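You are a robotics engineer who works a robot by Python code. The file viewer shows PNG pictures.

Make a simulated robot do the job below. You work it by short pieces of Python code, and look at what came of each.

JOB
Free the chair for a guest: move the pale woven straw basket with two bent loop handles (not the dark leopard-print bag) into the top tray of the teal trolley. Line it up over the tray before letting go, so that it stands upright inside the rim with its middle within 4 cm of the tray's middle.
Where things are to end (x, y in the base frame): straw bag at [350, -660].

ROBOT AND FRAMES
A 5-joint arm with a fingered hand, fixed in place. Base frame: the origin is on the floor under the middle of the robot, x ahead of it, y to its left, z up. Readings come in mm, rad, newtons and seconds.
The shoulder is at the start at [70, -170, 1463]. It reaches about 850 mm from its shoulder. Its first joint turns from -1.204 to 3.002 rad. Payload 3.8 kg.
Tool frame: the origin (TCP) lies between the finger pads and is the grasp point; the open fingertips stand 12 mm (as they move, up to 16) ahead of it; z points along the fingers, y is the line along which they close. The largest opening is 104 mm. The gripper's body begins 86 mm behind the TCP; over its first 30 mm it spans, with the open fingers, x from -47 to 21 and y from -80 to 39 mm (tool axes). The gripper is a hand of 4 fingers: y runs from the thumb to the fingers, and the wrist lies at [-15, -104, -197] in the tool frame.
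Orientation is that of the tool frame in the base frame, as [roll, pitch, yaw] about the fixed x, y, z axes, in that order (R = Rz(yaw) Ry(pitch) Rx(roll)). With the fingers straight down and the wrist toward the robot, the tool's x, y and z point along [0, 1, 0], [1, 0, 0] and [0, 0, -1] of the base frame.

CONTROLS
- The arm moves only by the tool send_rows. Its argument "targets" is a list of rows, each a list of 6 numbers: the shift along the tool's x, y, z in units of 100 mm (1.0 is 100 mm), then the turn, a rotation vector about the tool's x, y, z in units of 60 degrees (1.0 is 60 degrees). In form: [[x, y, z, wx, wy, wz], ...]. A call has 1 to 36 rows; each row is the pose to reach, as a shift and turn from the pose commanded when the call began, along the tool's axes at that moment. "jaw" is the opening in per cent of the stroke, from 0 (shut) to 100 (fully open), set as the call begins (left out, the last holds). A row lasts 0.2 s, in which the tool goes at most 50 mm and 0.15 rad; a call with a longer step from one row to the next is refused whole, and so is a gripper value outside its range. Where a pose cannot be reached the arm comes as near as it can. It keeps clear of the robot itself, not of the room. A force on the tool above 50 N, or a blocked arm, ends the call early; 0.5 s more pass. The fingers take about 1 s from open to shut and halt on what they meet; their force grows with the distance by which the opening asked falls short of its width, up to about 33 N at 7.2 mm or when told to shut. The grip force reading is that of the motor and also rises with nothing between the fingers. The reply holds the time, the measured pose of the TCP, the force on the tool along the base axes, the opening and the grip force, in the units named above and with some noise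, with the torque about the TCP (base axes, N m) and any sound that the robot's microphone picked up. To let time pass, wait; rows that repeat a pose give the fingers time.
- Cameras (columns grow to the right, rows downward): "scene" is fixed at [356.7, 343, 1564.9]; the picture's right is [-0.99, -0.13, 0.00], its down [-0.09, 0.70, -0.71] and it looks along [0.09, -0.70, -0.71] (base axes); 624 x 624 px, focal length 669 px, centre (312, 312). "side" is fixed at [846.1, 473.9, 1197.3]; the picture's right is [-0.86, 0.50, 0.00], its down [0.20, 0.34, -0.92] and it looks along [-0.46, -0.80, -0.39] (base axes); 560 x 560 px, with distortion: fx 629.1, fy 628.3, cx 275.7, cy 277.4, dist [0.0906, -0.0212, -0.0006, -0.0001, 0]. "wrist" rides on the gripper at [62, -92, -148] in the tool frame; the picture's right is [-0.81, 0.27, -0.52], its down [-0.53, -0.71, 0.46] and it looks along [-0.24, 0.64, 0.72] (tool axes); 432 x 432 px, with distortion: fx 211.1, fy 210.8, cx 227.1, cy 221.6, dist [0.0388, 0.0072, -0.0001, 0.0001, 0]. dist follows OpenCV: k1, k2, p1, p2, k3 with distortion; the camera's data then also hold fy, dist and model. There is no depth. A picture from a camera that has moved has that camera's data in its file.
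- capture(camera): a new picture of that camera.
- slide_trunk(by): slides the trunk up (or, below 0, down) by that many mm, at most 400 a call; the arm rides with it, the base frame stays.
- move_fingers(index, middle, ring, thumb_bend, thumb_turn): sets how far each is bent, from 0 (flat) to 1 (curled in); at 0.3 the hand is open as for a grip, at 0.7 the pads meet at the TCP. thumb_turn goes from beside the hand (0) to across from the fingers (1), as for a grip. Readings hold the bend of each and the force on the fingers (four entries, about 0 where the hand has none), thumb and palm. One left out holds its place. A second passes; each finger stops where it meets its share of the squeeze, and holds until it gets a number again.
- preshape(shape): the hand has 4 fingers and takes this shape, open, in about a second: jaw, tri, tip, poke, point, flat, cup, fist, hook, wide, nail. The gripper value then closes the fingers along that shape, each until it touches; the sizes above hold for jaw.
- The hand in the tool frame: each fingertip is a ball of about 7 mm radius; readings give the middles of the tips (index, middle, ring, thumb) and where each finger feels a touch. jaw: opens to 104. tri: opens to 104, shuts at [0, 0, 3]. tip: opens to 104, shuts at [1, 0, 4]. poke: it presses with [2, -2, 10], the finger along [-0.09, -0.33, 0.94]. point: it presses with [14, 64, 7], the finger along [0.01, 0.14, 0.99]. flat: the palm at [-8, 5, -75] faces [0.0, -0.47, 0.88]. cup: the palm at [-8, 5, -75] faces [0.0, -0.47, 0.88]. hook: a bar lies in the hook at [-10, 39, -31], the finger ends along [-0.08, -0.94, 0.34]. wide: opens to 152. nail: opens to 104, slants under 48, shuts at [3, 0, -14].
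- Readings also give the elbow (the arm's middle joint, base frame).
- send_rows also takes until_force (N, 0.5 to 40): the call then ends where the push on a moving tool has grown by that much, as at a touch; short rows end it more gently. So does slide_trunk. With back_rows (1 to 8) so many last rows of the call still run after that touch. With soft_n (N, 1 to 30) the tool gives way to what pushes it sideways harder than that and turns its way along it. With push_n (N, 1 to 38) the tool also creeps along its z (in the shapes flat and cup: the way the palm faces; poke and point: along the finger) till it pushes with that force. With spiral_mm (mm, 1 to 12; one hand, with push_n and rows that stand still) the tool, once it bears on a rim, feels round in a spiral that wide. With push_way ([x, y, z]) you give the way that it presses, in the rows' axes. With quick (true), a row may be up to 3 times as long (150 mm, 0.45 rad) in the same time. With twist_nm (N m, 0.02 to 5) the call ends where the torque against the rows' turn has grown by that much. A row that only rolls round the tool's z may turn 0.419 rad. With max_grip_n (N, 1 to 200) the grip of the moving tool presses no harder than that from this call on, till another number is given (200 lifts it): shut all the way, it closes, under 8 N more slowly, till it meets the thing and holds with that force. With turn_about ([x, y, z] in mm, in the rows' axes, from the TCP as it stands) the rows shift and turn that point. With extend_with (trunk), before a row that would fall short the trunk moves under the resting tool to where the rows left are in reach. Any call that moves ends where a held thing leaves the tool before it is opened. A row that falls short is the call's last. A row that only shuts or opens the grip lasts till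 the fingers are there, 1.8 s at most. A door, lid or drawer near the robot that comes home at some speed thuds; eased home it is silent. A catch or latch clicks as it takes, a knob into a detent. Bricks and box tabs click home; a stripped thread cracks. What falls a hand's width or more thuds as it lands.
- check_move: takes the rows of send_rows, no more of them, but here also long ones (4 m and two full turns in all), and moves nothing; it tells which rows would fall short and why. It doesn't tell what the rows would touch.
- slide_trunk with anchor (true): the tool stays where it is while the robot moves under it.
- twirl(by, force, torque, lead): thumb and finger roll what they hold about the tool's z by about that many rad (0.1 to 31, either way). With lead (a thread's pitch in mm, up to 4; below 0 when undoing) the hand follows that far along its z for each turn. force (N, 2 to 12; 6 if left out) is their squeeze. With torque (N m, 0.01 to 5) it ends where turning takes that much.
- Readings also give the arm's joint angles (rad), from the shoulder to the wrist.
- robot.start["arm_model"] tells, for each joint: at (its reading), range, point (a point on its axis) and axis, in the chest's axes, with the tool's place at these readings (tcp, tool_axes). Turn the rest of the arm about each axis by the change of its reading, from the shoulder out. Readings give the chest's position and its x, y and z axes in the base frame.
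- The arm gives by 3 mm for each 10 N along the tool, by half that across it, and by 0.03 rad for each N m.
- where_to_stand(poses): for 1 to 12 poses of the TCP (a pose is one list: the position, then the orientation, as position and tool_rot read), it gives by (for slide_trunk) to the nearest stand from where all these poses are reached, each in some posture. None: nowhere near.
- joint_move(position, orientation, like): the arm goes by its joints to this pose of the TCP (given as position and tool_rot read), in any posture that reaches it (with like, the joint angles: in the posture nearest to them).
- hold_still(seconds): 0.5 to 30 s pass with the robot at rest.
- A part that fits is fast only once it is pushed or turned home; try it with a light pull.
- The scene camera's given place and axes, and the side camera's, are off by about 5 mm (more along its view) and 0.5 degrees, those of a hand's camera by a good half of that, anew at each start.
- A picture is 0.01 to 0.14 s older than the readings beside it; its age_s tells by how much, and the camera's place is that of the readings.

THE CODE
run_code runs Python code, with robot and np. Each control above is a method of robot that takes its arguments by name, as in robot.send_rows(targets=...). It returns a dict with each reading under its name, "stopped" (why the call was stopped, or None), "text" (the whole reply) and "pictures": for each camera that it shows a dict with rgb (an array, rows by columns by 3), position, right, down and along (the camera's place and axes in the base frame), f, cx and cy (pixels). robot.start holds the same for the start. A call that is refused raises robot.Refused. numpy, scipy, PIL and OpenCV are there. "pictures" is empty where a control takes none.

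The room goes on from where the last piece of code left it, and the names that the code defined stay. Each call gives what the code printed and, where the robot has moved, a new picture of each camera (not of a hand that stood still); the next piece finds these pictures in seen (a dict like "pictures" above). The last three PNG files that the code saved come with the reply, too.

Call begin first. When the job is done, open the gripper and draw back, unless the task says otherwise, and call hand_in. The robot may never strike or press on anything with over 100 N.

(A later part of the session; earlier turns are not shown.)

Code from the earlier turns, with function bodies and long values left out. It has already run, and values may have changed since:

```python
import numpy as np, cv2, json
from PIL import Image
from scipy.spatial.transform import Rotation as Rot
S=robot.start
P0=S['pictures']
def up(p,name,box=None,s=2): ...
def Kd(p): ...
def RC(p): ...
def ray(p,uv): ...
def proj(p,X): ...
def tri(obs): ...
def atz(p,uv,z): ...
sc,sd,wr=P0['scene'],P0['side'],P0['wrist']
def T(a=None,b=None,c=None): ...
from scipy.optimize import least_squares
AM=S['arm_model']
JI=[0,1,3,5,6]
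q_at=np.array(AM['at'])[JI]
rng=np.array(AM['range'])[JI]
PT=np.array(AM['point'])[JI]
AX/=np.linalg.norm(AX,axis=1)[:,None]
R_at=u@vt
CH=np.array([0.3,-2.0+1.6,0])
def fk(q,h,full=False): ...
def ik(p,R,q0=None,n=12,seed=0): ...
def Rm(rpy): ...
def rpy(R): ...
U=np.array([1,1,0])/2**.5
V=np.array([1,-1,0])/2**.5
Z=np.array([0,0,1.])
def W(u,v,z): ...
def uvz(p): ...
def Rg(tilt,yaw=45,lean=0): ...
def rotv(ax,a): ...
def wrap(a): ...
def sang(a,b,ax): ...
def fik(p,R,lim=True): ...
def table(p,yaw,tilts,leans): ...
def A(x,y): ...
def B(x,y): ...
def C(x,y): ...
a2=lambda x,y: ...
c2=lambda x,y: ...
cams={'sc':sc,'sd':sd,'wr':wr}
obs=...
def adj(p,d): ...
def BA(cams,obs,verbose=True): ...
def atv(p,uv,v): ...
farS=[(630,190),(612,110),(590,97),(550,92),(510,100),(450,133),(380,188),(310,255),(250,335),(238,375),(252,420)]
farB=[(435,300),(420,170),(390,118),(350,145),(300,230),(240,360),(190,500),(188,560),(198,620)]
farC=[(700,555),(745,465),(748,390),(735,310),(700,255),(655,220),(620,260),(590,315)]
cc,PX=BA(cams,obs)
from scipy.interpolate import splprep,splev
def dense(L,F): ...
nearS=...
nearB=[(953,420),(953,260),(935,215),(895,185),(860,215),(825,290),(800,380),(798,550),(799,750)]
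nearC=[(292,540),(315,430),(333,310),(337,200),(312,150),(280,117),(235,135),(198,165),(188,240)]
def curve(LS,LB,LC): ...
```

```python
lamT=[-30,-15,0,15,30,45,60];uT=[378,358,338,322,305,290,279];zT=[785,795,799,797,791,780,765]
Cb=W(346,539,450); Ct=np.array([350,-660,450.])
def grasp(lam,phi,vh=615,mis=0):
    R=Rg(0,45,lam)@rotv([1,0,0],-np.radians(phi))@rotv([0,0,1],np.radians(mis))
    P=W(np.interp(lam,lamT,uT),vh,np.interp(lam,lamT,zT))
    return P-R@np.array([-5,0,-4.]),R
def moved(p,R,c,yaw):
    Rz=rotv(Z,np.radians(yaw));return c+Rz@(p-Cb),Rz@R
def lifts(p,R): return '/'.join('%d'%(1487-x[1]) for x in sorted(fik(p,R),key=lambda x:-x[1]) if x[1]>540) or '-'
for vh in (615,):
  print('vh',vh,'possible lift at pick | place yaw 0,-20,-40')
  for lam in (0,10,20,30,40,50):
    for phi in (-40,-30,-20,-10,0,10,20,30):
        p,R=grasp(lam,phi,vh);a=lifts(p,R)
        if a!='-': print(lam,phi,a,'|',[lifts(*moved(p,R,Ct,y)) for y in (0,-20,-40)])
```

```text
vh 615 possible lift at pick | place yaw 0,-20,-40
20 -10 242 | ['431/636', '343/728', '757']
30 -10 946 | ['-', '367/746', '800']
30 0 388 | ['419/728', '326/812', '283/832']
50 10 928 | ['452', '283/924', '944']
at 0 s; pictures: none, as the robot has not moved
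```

```python
def solve_pick(lam,h,vh=615,mis=0):
    def f(x):
        p,R=grasp(lam,x[5]*57.3,vh,mis);pp,RR=fk(x[:5],h)
        return np.r_[(pp-p)/200,Rot.from_matrix(RR@R.T).as_rotvec()]
    r=least_squares(f,[0.7,0.05,1.4,-1.5,0.7,-0.2]);return r.x[:5],r.x[5]*57.3,r.cost
for lam in (5,10,15,20,25,30):
  for h in (1080,):
    q,phi,c=solve_pick(lam,h);p,R=grasp(lam,phi)
    print(lam,h,round(phi,1),q.round(2),'%.0e'%c,'elbow',fk(q,h,True)[2][2].round())
    for y in (0,-10,-20,-30):
        print('     ',y,[(x[0].round(2).tolist(),int(1487-x[1])) for x in fik(*moved(p,R,Ct,y))])
```

```text
5 1080 -27.2 [ 1.03  0.09  0.95 -1.79  0.72] 1e-29 elbow [ 375. -200.  930.]
      0 []
      -10 []
      -20 []
      -30 []
10 1080 -20.5 [ 0.89  0.1   1.21 -1.77  0.74] 4e-24 elbow [ 352. -203.  892.]
      0 []
      -10 [([1.81, 1.14, 0.06, -1.48, -0.17], 556)]
      -20 [([1.76, 1.13, 0.32, -1.68, 0.01], 615)]
      -30 [([1.71, 1.15, 0.48, -1.79, 0.17], 642)]
15 1080 -14.3 [ 0.78  0.11  1.39 -1.72  0.78] 1e-17 elbow [ 330. -207.  862.]
      0 [([-1.15, 1.89, 0.52, 0.94, 2.71], 432)]
      -10 [([1.92, 1.13, 0.29, -1.67, -0.15], 656)]
      -20 [([1.85, 1.13, 0.47, -1.77, 0.02], 685)]
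      -30 [([1.78, 1.15, 0.62, -1.85, 0.18], 704)]
20 1080 -8.8 [ 0.68  0.12  1.54 -1.64  0.83] 9e-31 elbow [ 306. -211.  838.]
      0 [([-1.01, 1.8, 0.64, 0.81, 2.64], 421), ([2.1, 1.15, 0.12, -1.56, -0.31], 659)]
      -10 [([-1.05, 1.75, 0.76, 0.59, 2.75], 374), ([2.03, 1.13, 0.37, -1.7, -0.13], 710)]
      -20 [([-1.1, 1.73, 0.86, 0.4, 2.88], 339), ([1.94, 1.13, 0.56, -1.79, 0.03], 736)]
      -30 [([1.85, 1.15, 0.72, -1.86, 0.2], 752)]
25 1080 -3.9 [ 0.59  0.14  1.64 -1.54  0.88] 1e-26 elbow [ 283. -216.  818.]
      0 [([-0.89, 1.7, 0.7, 0.74, 2.57], 418), ([2.21, 1.15, 0.15, -1.57, -0.28], 700)]
      -10 [([-0.92, 1.65, 0.82, 0.5, 2.65], 369), ([2.12, 1.12, 0.4, -1.7, -0.1], 751)]
      -20 [([-0.96, 1.61, 0.93, 0.28, 2.77], 333), ([2.02, 1.12, 0.61, -1.79, 0.06], 778)]
      -30 [([-1.02, 1.61, 1.04, 0.09, 2.92], 306), ([1.91, 1.14, 0.79, -1.86, 0.22], 792)]
30 1080 0.2 [ 0.51  0.15  1.72 -1.44  0.95] 9e-22 elbow [ 260. -221.  802.]
      0 [([-0.78, 1.62, 0.71, 0.71, 2.52], 418), ([2.31, 1.16, 0.15, -1.56, -0.25], 730)]
      -10 [([-0.79, 1.54, 0.84, 0.46, 2.57], 364), ([2.21, 1.12, 0.41, -1.68, -0.07], 785)]
      -20 [([-0.8, 1.48, 0.95, 0.23, 2.64], 325), ([2.1, 1.12, 0.63, -1.77, 0.09], 813)]
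      -30 [([-0.84, 1.45, 1.06, 0.0, 2.75], 298), ([1.97, 1.13, 0.83, -1.84, 0.25], 827)]
at 0 s; pictures: none, as the robot has not moved
```

```python
def rodr(ax,a):
    K=np.array([[0,-ax[2],ax[1]],[ax[2],0,-ax[0]],[-ax[1],ax[0],0]])
    return np.eye(3)+np.sin(a)[:,None,None]*K+(1-np.cos(a))[:,None,None]*(K@K)
TCP0=np.array(AM['tcp'])
def fkv(Q,h):
    n=len(Q);R=np.tile(np.eye(3),(n,1,1));t=np.zeros((n,3));pts=[]
    for i in range(5):
        pts.append(R@PT[i]+t);Ri=rodr(AX[i],Q[:,i]-q_at[i])
        t=t+np.einsum('nij,nj->ni',R,PT[i]-Ri@PT[i]);R=R@Ri
    off=CH+np.outer(h*np.ones(n),Z)
    return R@TCP0+t+off,R@R_at,np.stack(pts,1)+off[:,None]
def basket(Q,h,pg,Rgr):
    p,R,_=fkv(Q,h);D=R@Rgr.T
    return p+D@(Cb-pg),D
def plan(q0,q1,pg,Rgr,N=21,hmax=1470,need=400):
    def f(x):
        Q=np.vstack([q0,x.reshape(-1,5),q1]);c,D=basket(Q,hmax,pg,Rgr)
        yaw=np.arctan2(D[:,1,0],D[:,0,0])
        cu,cv=c@U,c@V
        # far wall corner vs chair back
        ext=78*np.cos(yaw)+138*np.abs(np.sin(yaw))
        vmax=np.interp(cu,[-120,-20],[900,670])
        r=[np.diff(Q,axis=0).ravel()*3,np.diff(Q,2,axis=0).ravel()*8,D[:,0,2]*200,D[:,1,2]*200,
           np.maximum(0,450+need-c[:,2])*.1,np.maximum(0,cv+ext-vmax)*.1,np.diff(c,axis=0).ravel()*.01,yaw*.5,
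           np.maximum(0,rng[:,0]+.12-Q).ravel()*30,np.maximum(0,Q-rng[:,1]+.12).ravel()*30]
        return np.concatenate(r)
    r=least_squares(f,np.linspace(q0,q1,N)[1:-1].ravel(),max_nfev=60)
    return np.vstack([q0,r.x.reshape(-1,5),q1]),r.cost
def show(Q,h,pg,Rgr,step=2):
    c,D=basket(Q,h,pg,Rgr);pts=fkv(Q,h)[2]
    for i in range(0,len(Q),step):
        print(Q[i].round(2),uvz(c[i]).round(),'yaw %.0f tilt %.1f'%(np.degrees(np.arctan2(D[i,1,0],D[i,0,0])),np.degrees(np.arccos(min(1,D[i,2,2])))),'elb',pts[i,2].round())
lam=24;q0,phi,_=solve_pick(lam,1070);pg,Rgr=grasp(lam,phi)
for y,br in((0,0),(-10,1)):
    s=sorted(fik(*moved(pg,Rgr,Ct,y)),key=lambda x:x[0][0])[br]
    Q,c=plan(q0,s[0],pg,Rgr);print(c);show(Q,1470,pg,Rgr)
```

```text
147.51910608652815
[ 0.63  0.13  1.64 -1.59  0.87] [346. 539. 850.] yaw -0 tilt 0.0 elb [ 292. -215. 1215.]
[ 0.51  0.18  1.92 -1.77  0.94] [300. 505. 866.] yaw -4 tilt 0.0 elb [ 260. -230. 1194.]
[ 0.28  0.33  2.23 -1.9   1.2 ] [223. 478. 850.] yaw -16 tilt 0.0 elb [ 187. -278. 1169.]
[-0.4   0.72  2.53 -1.75  1.94] [ 83. 428. 775.] yaw -35 tilt 0.3 elb [  -3. -393. 1223.]
[-0.82  2.02  2.44 -0.69  2.52] [103. 359. 818.] yaw 27 tilt 0.1 elb [ 198. -476. 1549.]
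[-0.61  2.3   2.19 -0.09  2.56] [133. 404. 896.] yaw 48 tilt 0.0 elb [ 226. -422. 1639.]
[-0.61  2.26  1.97  0.3   2.31] [ 96. 445. 906.] yaw 64 tilt 0.0 elb [ 218. -433. 1629.]
[-0.73  2.17  1.73  0.61  2.02] [ 34. 491. 874.] yaw 76 tilt 0.0 elb [ 221. -449. 1594.]
[-0.84  2.04  1.39  0.83  1.93] [-40. 563. 847.] yaw 71 tilt 0.0 elb [ 203. -473. 1550.]
[-0.85  1.86  1.03  0.85  2.19] [-114.  644.  851.] yaw 39 tilt 0.0 elb [ 163. -495. 1512.]
[-0.91  1.72  0.69  0.75  2.58] [-219.  714.  851.] yaw -0 tilt 0.0 elb [ 129. -505. 1478.]
18.614439526475994
[ 0.63  0.13  1.64 -1.59  0.87] [346. 539. 850.] yaw -0 tilt 0.0 elb [ 292. -215. 1215.]
[ 1.13  0.1   1.28 -1.73  0.76] [ 399.  577. 1022.] yaw 4 tilt 0.0 elb [ 389. -202. 1353.]
[ 1.61  0.1   0.89 -1.82  0.69] [ 393.  576. 1200.] yaw 7 tilt 0.0 elb [ 407. -202. 1514.]
[ 2.04  0.17  0.5  -1.85  0.57] [ 312.  565. 1340.] yaw 9 tilt 0.0 elb [ 355. -228. 1648.]
[ 2.37  0.32  0.21 -1.89  0.33] [ 176.  550. 1410.] yaw 15 tilt 0.0 elb [ 274. -278. 1721.]
[ 2.39  0.75  0.15 -1.92 -0.21] [ -55.  628. 1310.] yaw 24 tilt 0.0 elb [ 218. -402. 1672.]
[ 2.33  0.99  0.17 -1.87 -0.42] [-163.  656. 1217.] yaw 22 tilt 0.0 elb [ 186. -453. 1620.]
[ 2.28  1.06  0.21 -1.83 -0.42] [-195.  667. 1191.] yaw 16 tilt 0.0 elb [ 177. -466. 1601.]
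[ 2.23  1.09  0.27 -1.78 -0.33] [-207.  681. 1183.] yaw 8 tilt 0.0 elb [ 176. -471. 1590.]
[ 2.17  1.11  0.33 -1.74 -0.23] [-214.  697. 1181.] yaw -1 tilt 0.0 elb [ 178. -474. 1580.]
[ 2.1   1.13  0.4  -1.7  -0.11] [-219.  714. 1178.] yaw -10 tilt 0.0 elb [ 181. -476. 1570.]
at 0 s; pictures: none, as the robot has not moved
```

```python
last=S
def st(r,pr=True):
    global last;last=r
    if pr: print('t',r['time_s'],'stop',r['stopped'],'p',np.round(r['position'],1),uvz(np.array(r['position'])),'rpy',np.round(r['tool_rot'],3),'\n  q',qof(r),'h',r['chest position'][2],'F',r['wrist_force'],'T',r['wrist_torque'],'w',r['width'],'g',r['grip_force'])
    return r
def qof(r): return np.array(r['joint angles'])[JI]
def hof(r): return r['chest position'][2]+1.0
def pose(r): return np.array(r['position'],float),Rm(r['tool_rot'])
def torows(P,Rs,ref=None):
    p0,R0=ref if ref is not None else pose(last)
    return [list(np.r_[R0.T@(p-p0)/100,Rot.from_matrix(R0.T@R).as_rotvec()/(np.pi/3)]) for p,R in zip(P,Rs)]
def resample(Q,h,mm=25,rad=0.08,dq=0.08):
    from scipy.interpolate import CubicSpline
    s=np.linspace(0,1,len(Q));cs=CubicSpline(s,Q);t=np.linspace(0,1,400);QQ=cs(t);p,R,_=fkv(QQ,h)
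    d=np.max([np.linalg.norm(np.diff(p,axis=0),axis=1)/mm,np.linalg.norm(Rot.from_matrix(R[:-1].transpose(0,2,1)@R[1:]).as_rotvec(),axis=1)/rad,np.abs(np.diff(QQ,axis=0)).max(1)/dq],axis=0)
    L=np.r_[0,np.cumsum(d)];n=int(np.ceil(L[-1]))
    return cs(np.interp(np.linspace(0,L[-1],n+1)[1:],L,t))
Qa=resample(np.array([qof(S),[-0.1,0.6,2.05,-1.15,0.9],q0]),hof(S))
p,R,pts=fkv(Qa,hof(S));print(len(Qa))
for i in range(0,len(Qa),3): print(p[i].round(),pts[i,2].round())
rows=torows(p,R);r=robot.check_move(targets=rows);print(r['text'])
```

```text
23
[ 262. -337.  957.] [ -72. -435. 1304.]
[ 328. -343.  985.] [ -51. -423. 1271.]
[ 392. -351. 1019.] [ -19. -407. 1236.]
[ 453. -356. 1057.] [  27. -384. 1202.]
[ 509. -352. 1093.] [  88. -353. 1177.]
[ 563. -330. 1124.] [ 157. -315. 1168.]
[ 612. -286. 1151.] [ 225. -270. 1177.]
[ 650. -230. 1177.] [ 278. -228. 1199.]
every row is in reach
fingertips at the last pose, as now bent (base frame): [[706.0, -245.0, 1180.0], [696.0, -256.0, 1172.0], [684.0, -268.0, 1169.0], [617.0, -169.0, 1188.0]]
at 0 s; pictures: scene, wrist, side
```

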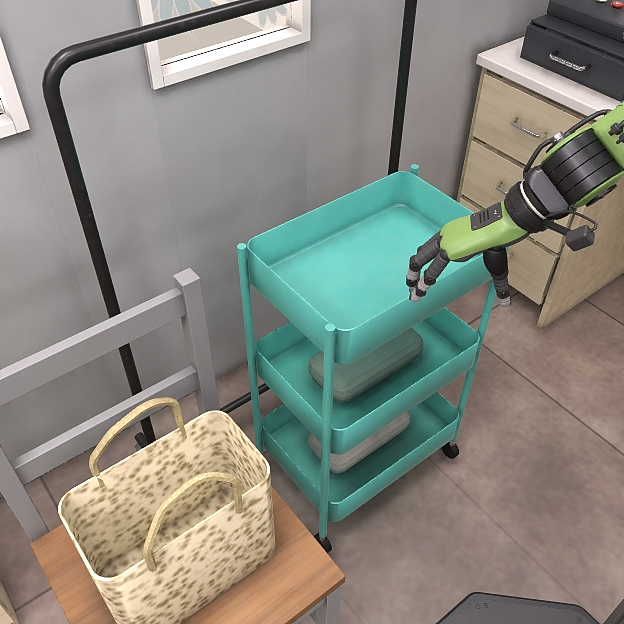

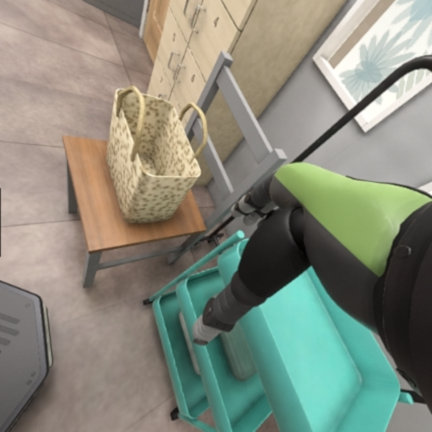

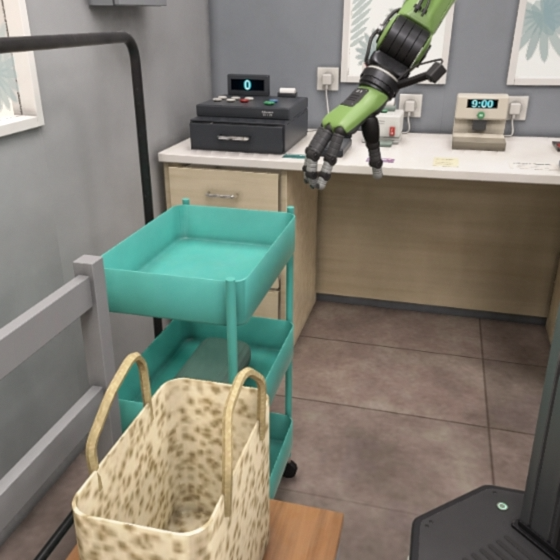

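```python
views=[]
def goQ(Q,h=None,**kw):
    h=hof(last) if h is None else h
    p,R,_=fkv(np.array(Q),h);r=st(robot.send_rows(targets=torows(p,R),**kw));print('  want q',Q[-1],'p',p[-1].round(1));views.append(r);return r
r=goQ(Qa[:12]);up(r['pictures']['wrist'],'a.png',s=2)
r=goQ(Qa[12:],hof(S));up(r['pictures']['wrist'],'b.png',s=2)
print(r['text'])
```

```text
t 3.0 stop None p [ 489.9 -354.9 1081.1] [  95.5  597.4 1081.1] rpy [ 2.848 -0.095  1.058] 
  q [-0.12   0.609  2.053 -1.134  0.897] h 1462.5 F [0.2, -0.7, 0.3] T [-0.01, 0.03, 0.01] w 103.4 g 0.0
  want q [-0.12   0.61   2.056 -1.136  0.901] p [ 490.8 -354.5 1081.6]
Traceback (most recent call last):
  File "code14", line 6, in <module>
    r=goQ(Qa[:12]);up(r['pictures']['wrist'],'a.png',s=2)
                      ~~~~~~~~~~~~~^^^^^^^^^
KeyError: 'wrist'
at 3 s; pictures: scene, wrist, side
```

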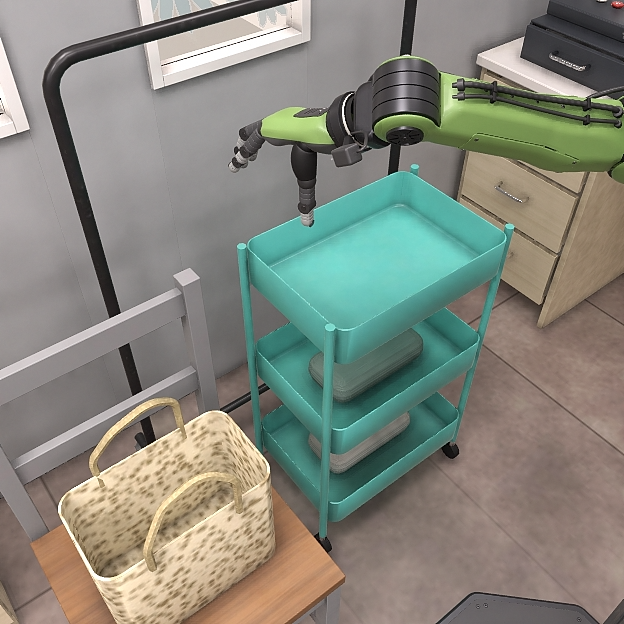

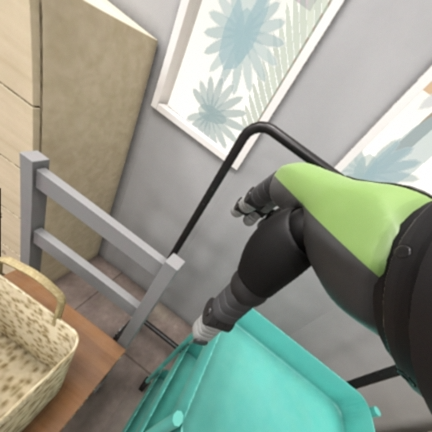

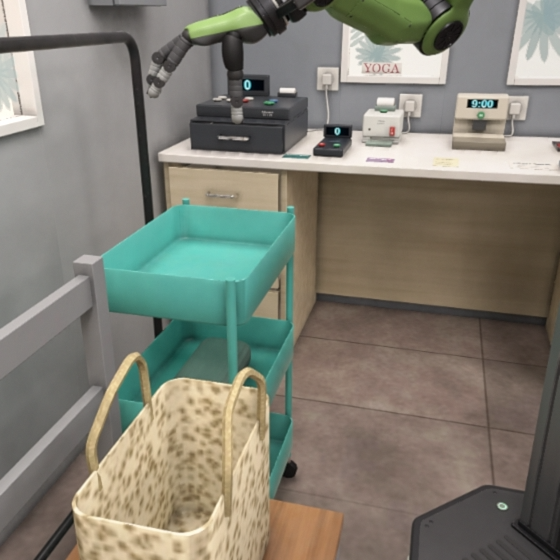

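```python
P1=dict(seen);r1=last
up(P1['scene'],'a.png',(220,140,540,380),3.5);up(P1['wrist'],'b.png',s=2.5);up(P1['side'],'c.png',(80,170,320,340),4.5)
r=goQ(Qa[12:],hof(S))
```

```text
t 5.8 stop None p [ 659.1 -210.1 1186.8] [ 317.5  614.6 1186.8] rpy [-3.058 -0.421  0.784] 
  q [ 0.63   0.134  1.635 -1.59   0.867] h 1462.5 F [0.2, -0.1, 0.3] T [-0.01, 0.0, -0.04] w 103.6 g 0.0
  want q [ 0.627  0.134  1.636 -1.587  0.867] p [ 659.5 -209.8 1185.3]
at 6 s; pictures: scene, wrist, side, a.png, b.png, c.png
```

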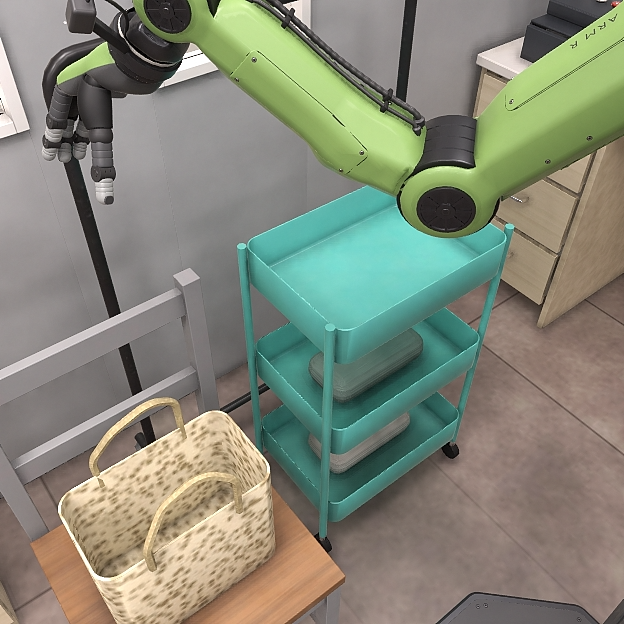

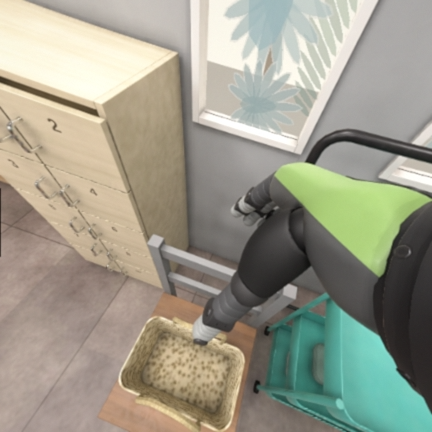

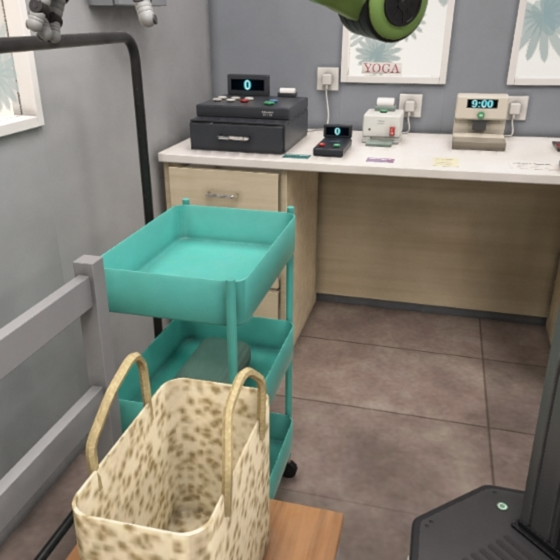

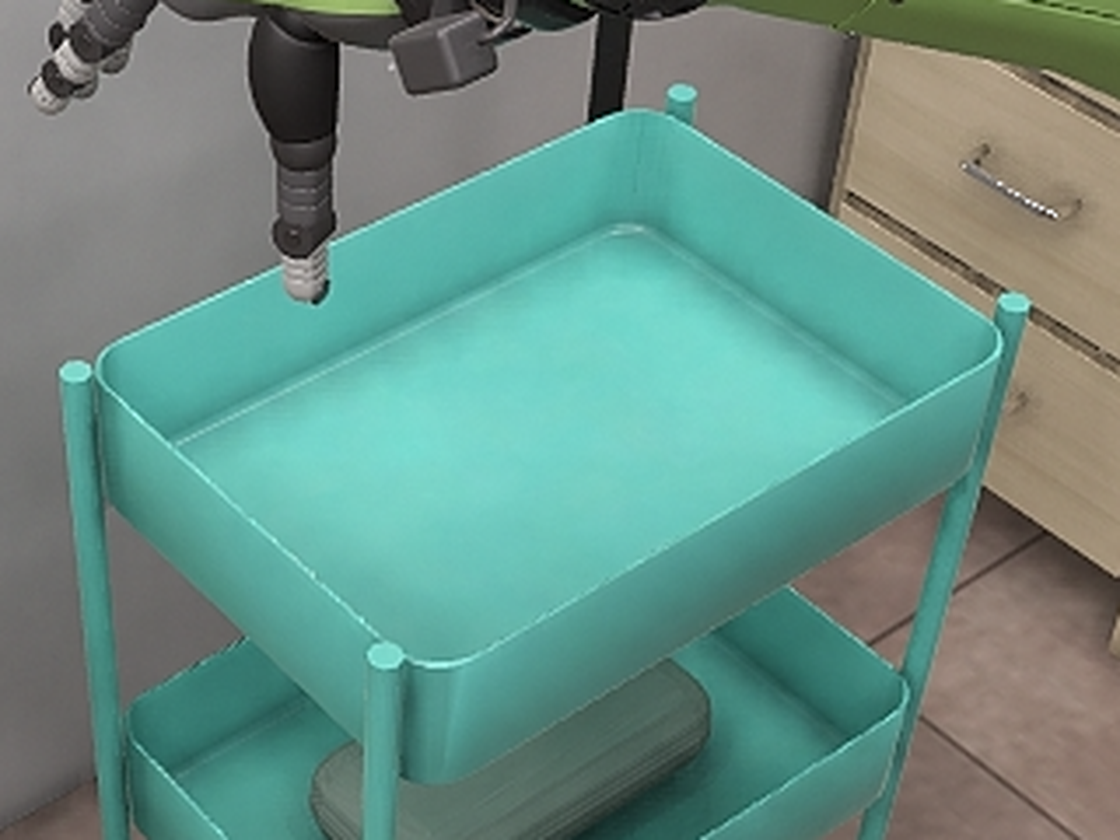

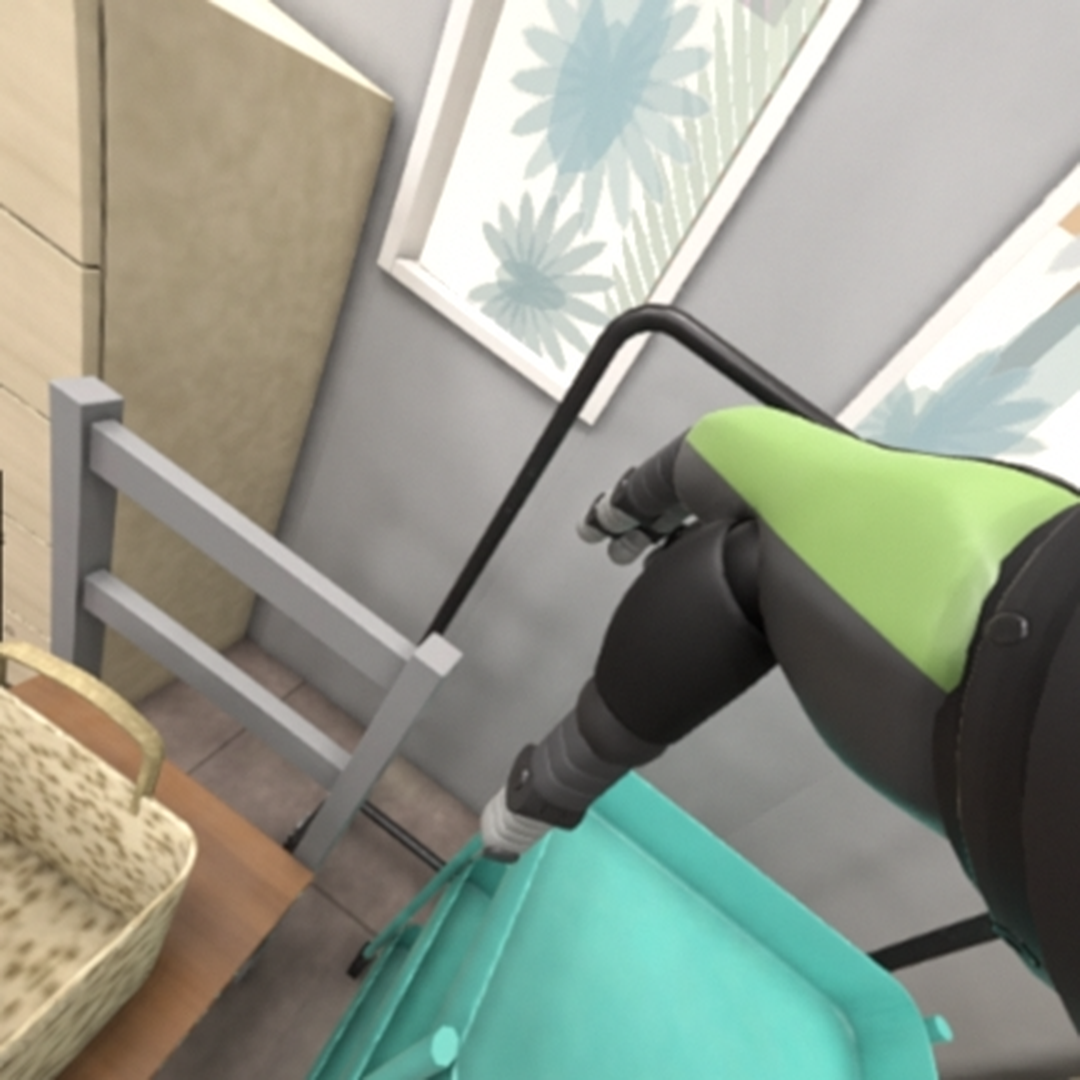

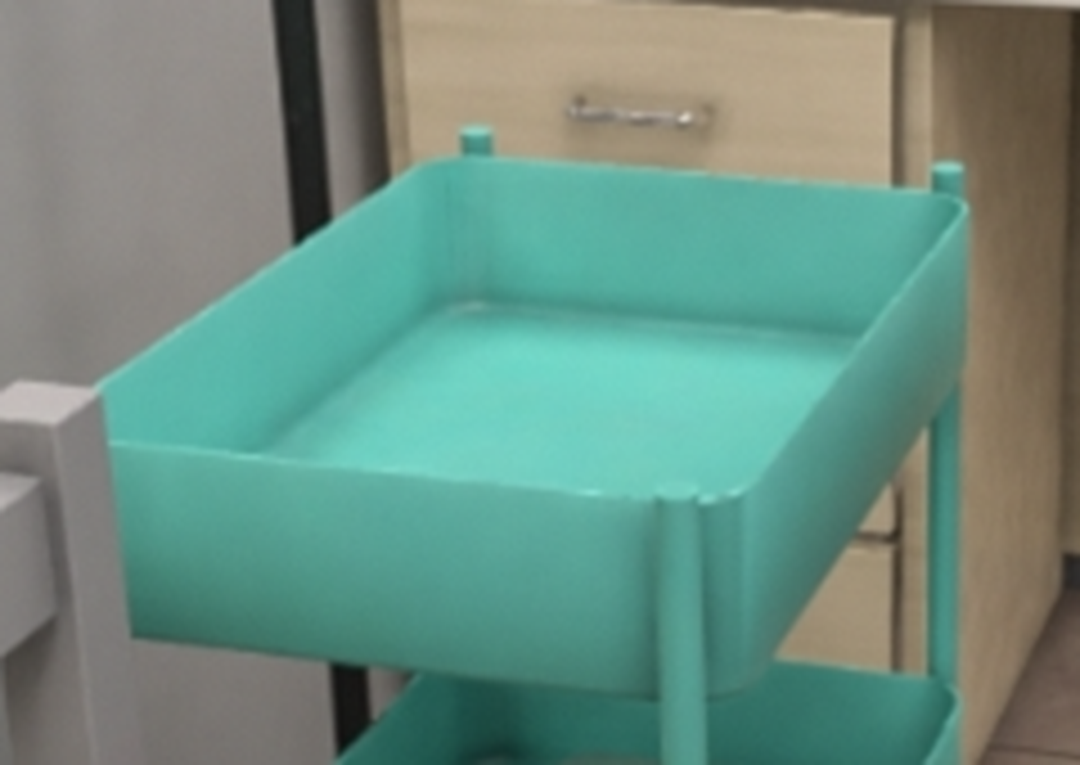

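```python
P2=dict(seen);r2=last
def caps(): return {c:robot.capture(camera=c)['pictures'][c] for c in('scene','side','wrist')}
st(robot.slide_trunk(by=-170));P3=caps();r3=last
st(robot.slide_trunk(by=-130));P4=caps();r4=last
up(P3['wrist'],'a.png',s=2.5);up(P4['wrist'],'b.png',s=2.5)
print(last['text'])
```

```text
t 8.5 stop None p [ 659.2 -209.9 1016.1] [ 317.7  614.5 1016.1] rpy [-3.057 -0.418  0.784] 
  q [ 0.63   0.134  1.634 -1.587  0.867] h 1293.3 F [-0.3, 0.3, 0.3] T [-0.04, 0.01, 0.0] w 103.6 g 0.0
t 10.7 stop None p [ 658.3 -210.8  887.5] [316.4 614.5 887.5] rpy [-3.057 -0.418  0.784] 
  q [ 0.63   0.134  1.634 -1.587  0.867] h 1164.7 F [0.6, -1.0, -0.5] T [0.01, -0.01, 0.0] w 103.6 g 0.0
time_s: 10.7
position: [658.3, -210.8, 887.5]
tool_rot: [-3.057, -0.418, 0.784]
wrist_force: [0.6, -1.0, -0.5]
wrist_torque: [0.01, -0.01, 0.0]
width: 103.6
grip_force: 0.0
shape: jaw
bend: [0.3, 0.3, 0.3, 0.3, 0.97]
finger forces: [0.0, 0.0, 0.0, 0.1, 0.0, 0.0]
fingertips: [[6.7, 57.6, 3.4], [-10.8, 58.7, 3.6], [-27.1, 58.6, -0.4], [0.0, -59.0, 1.9]]
joint angles: [0.63, 0.134, 0.0, 1.634, 0.0, -1.587, 0.867]
elbow: [291.8, -213.1, 912.3]
trunk travel left (down, up): [-616.0, 324.0]
chest position: [0.3, -0.1, 1164.7]
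chest axes: [[1.0, 0.0, 0.0002], [0.0, 1.0, 0.0], [-0.0002, 0.0, 1.0]]
at 11 s; pictures: scene, wrist, side, a.png, b.png
```

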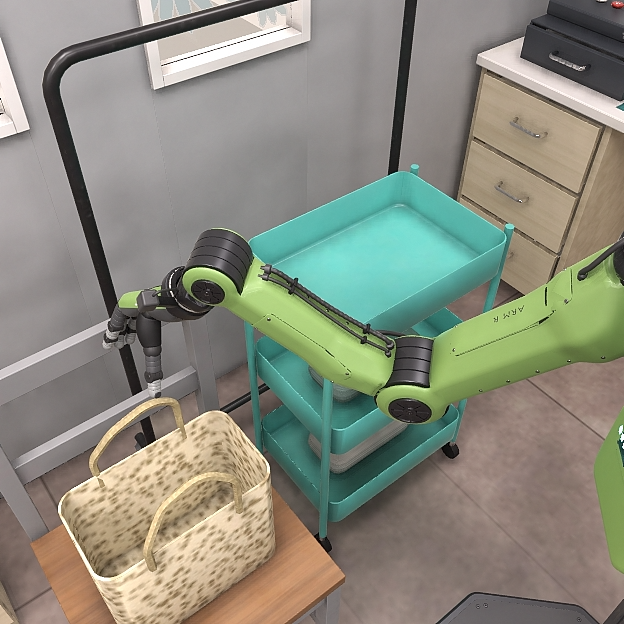

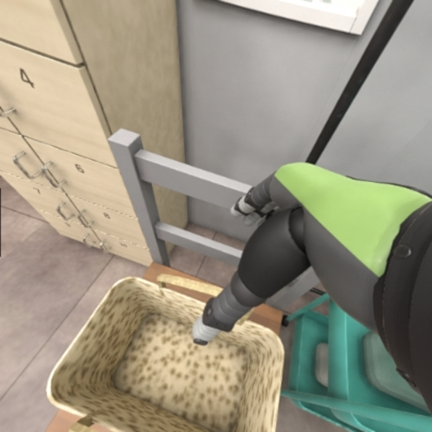

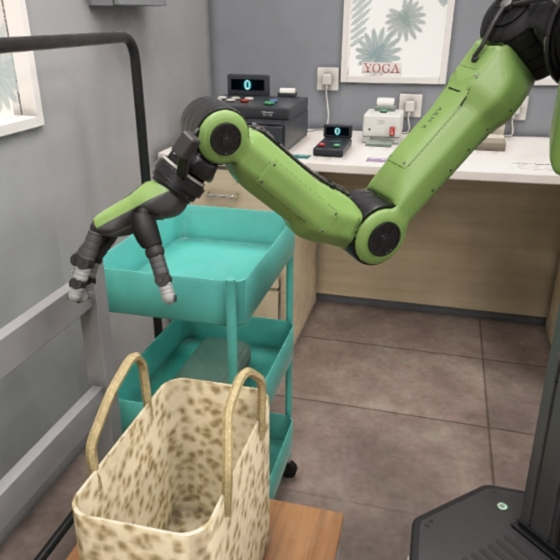

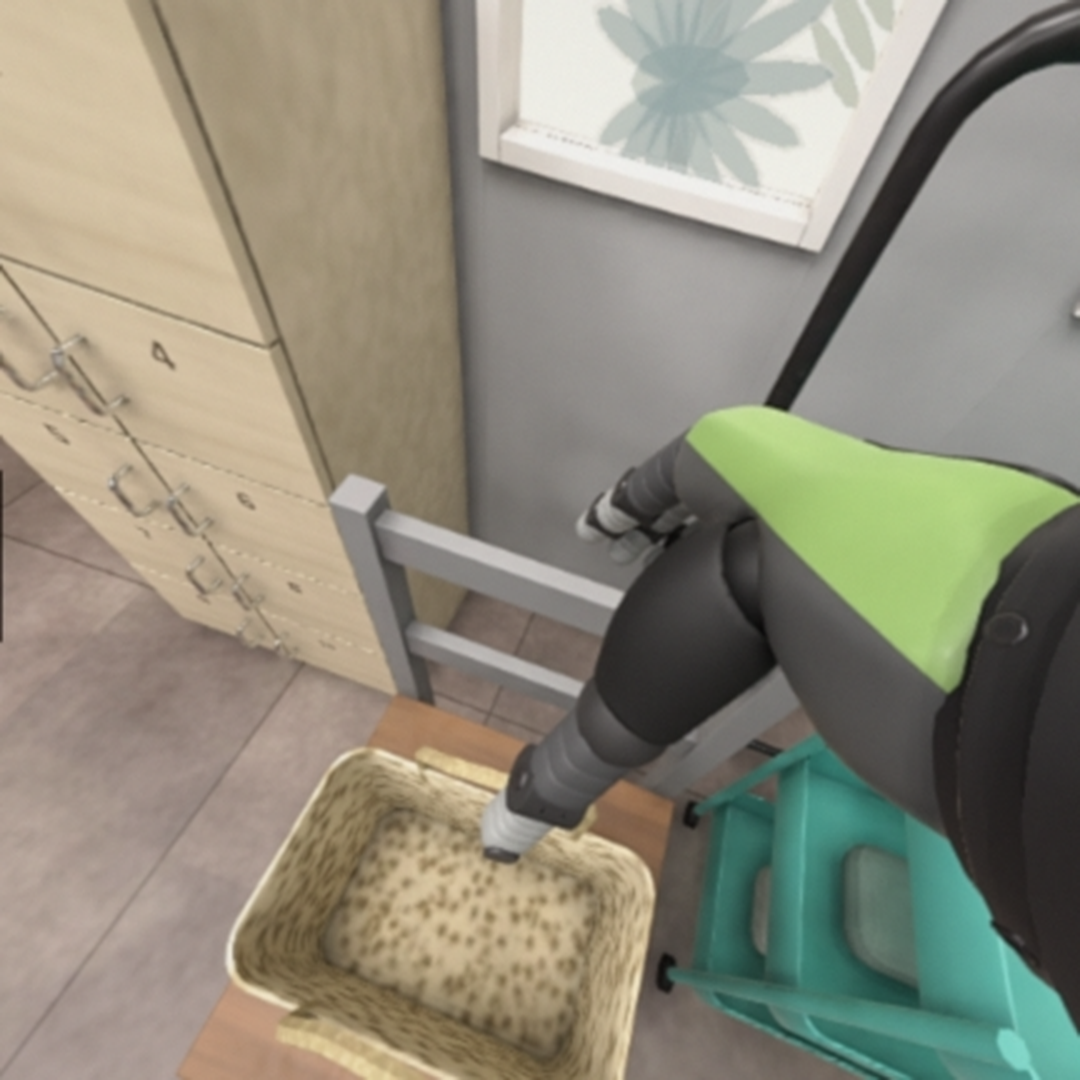

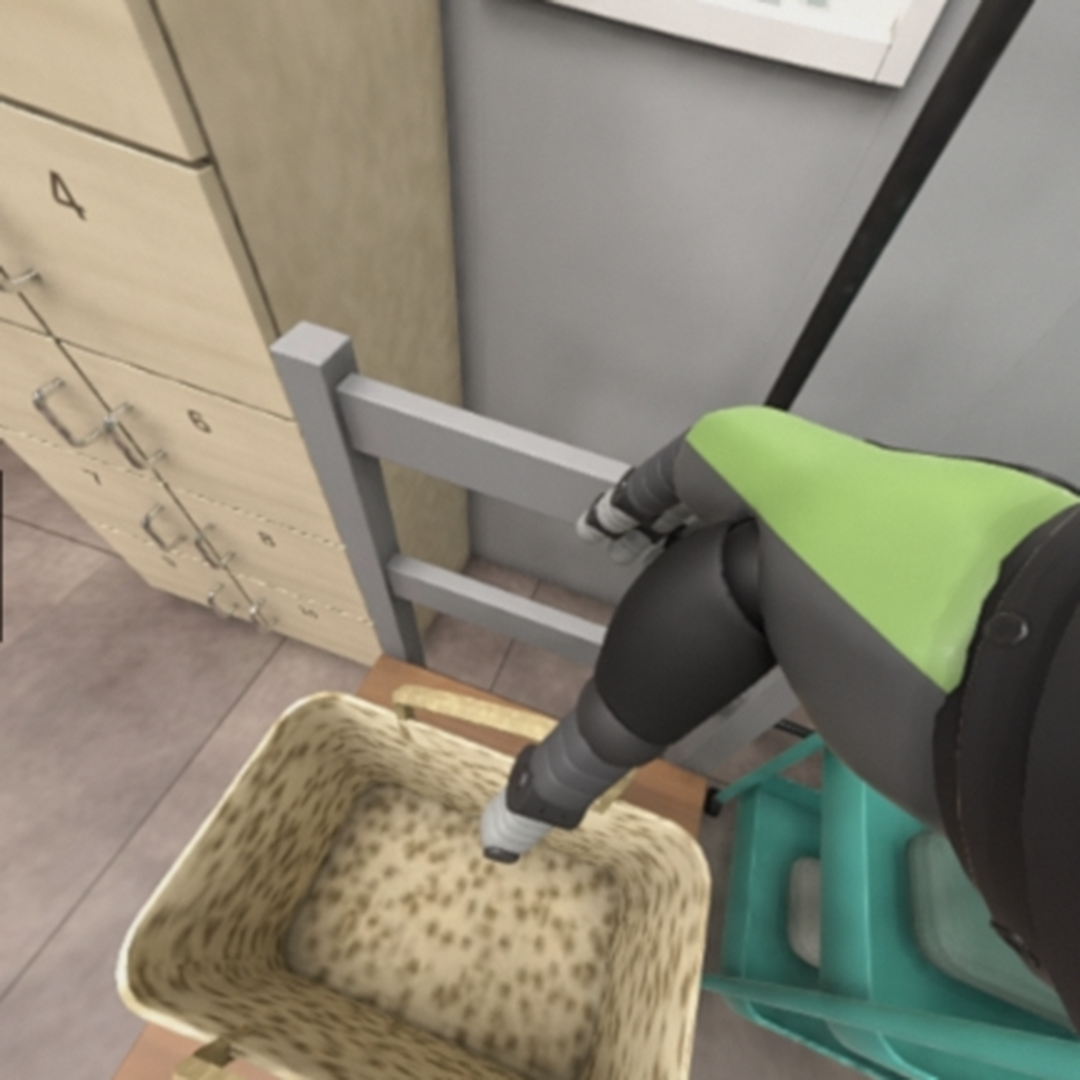

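```python
from PIL import ImageDraw
def ov(p,pts,name,box,s,cam=None,cols=None):
    im=Image.fromarray(p['rgb']).crop(box);im=im.resize((int(im.width*s),int(im.height*s)),Image.LANCZOS);d=ImageDraw.Draw(im)
    for i,X in enumerate(pts):
        col=['red','blue','lime','magenta'][i%4]
        for uv in proj(cam or p,X):
            x,y=(uv+.5-box[:2])*s;d.ellipse([x-3,y-3,x+3,y+3],fill=col)
    im.save(name)
def tips(r):
    p,R=pose(r);return p+np.array(r['fingertips'])@R.T
farH=np.array([W(*x) for x in [(274,625,710),(271,625,734),(275,625,756),(287,622,777),(302,620,789),(318,616,797),(331,613,801),(343,612,799),(355,612,795),(367,611,792),(378,612,785),(389,615,774),(399,620,759),(408,625,741),(415,625,724)]])
ov(P4['scene'],[tips(r4),farH],'a.png',(70,280,230,490),5,cc['sc'])
ov(P4['side'],[tips(r4),farH],'b.png',(50,240,230,490),4.5,cc['sd'])
ov(P4['wrist'],[tips(r4),farH],'c.png',(130,180,290,360),6)
```

```text
at 11 s; pictures: a.png, b.png, c.png
```

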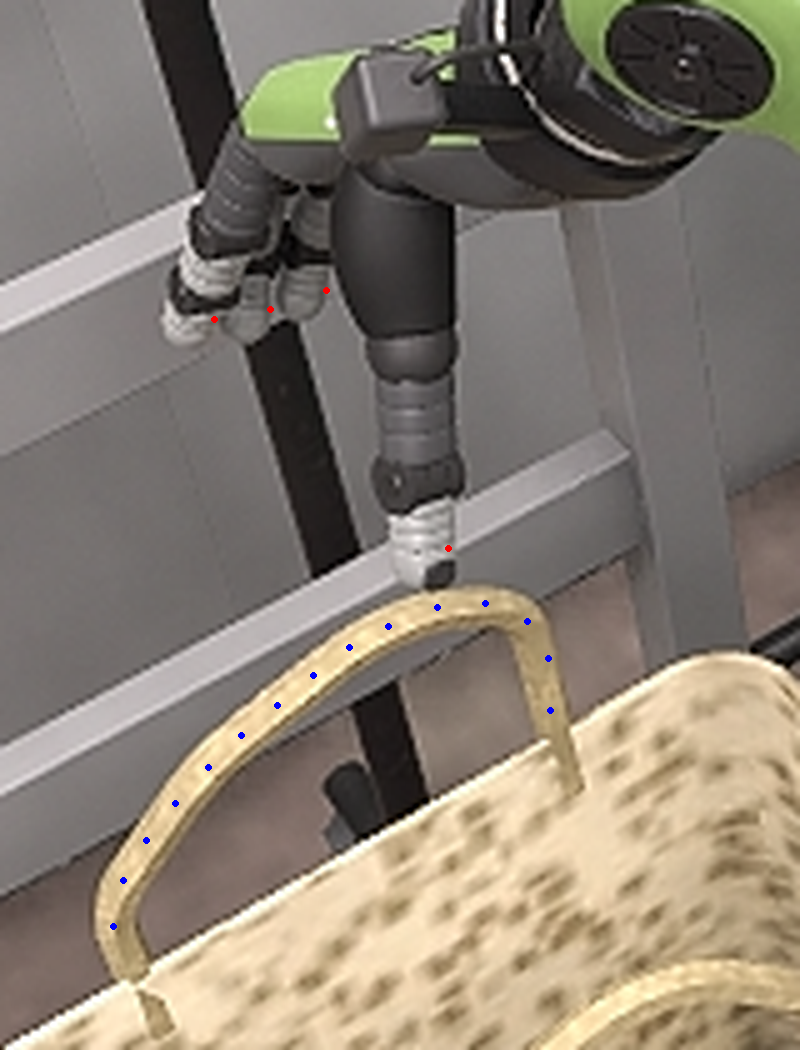

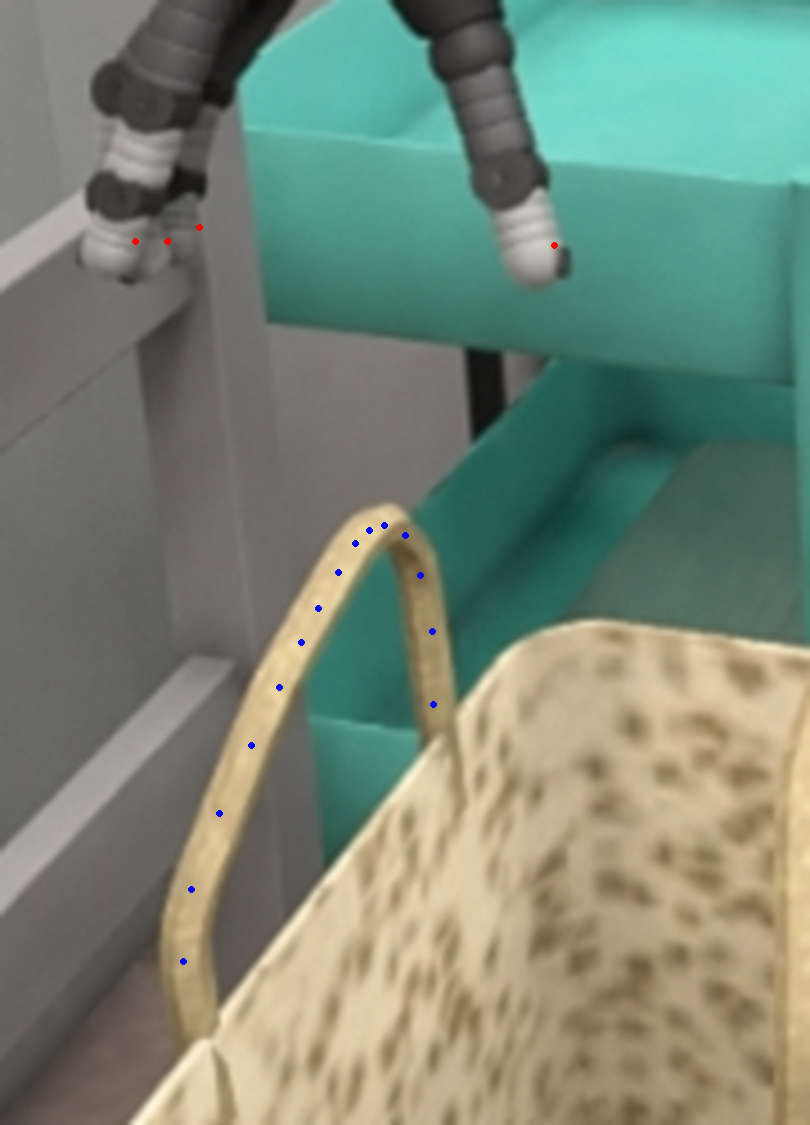

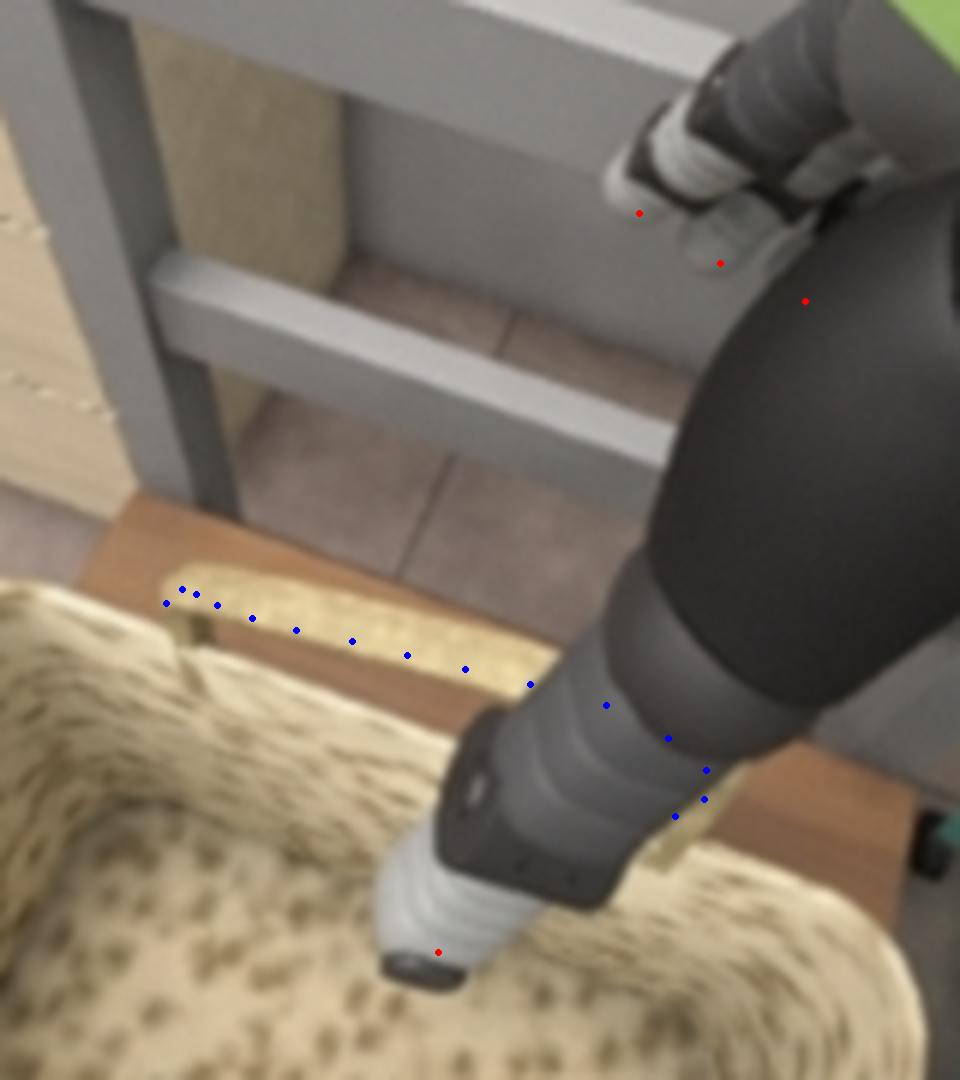

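```python
tiles=[];meta=[]
for nm,P,r in(('0',P0,S),('1',P1,r1),('2',P2,r2),('3',P3,r3),('4',P4,r4)):
    row=[]
    for c,k in(('scene','sc'),('side','sd')):
        for j in(0,3):
            uv=proj(cc[k],tips(r)[j])[0];x0,y0=int(uv[0])-15,int(uv[1])-13
            im=Image.fromarray(P[c]['rgb']).crop((x0,y0,x0+28,y0+28)).resize((224,224),Image.BICUBIC)
            row.append(np.array(im));meta.append((nm,k,j,x0,y0,tips(r)[j]))
    tiles.append(np.hstack(row))
Image.fromarray(np.vstack(tiles)).save('a.png')
```

```text
at 11 s; pictures: a.png
```

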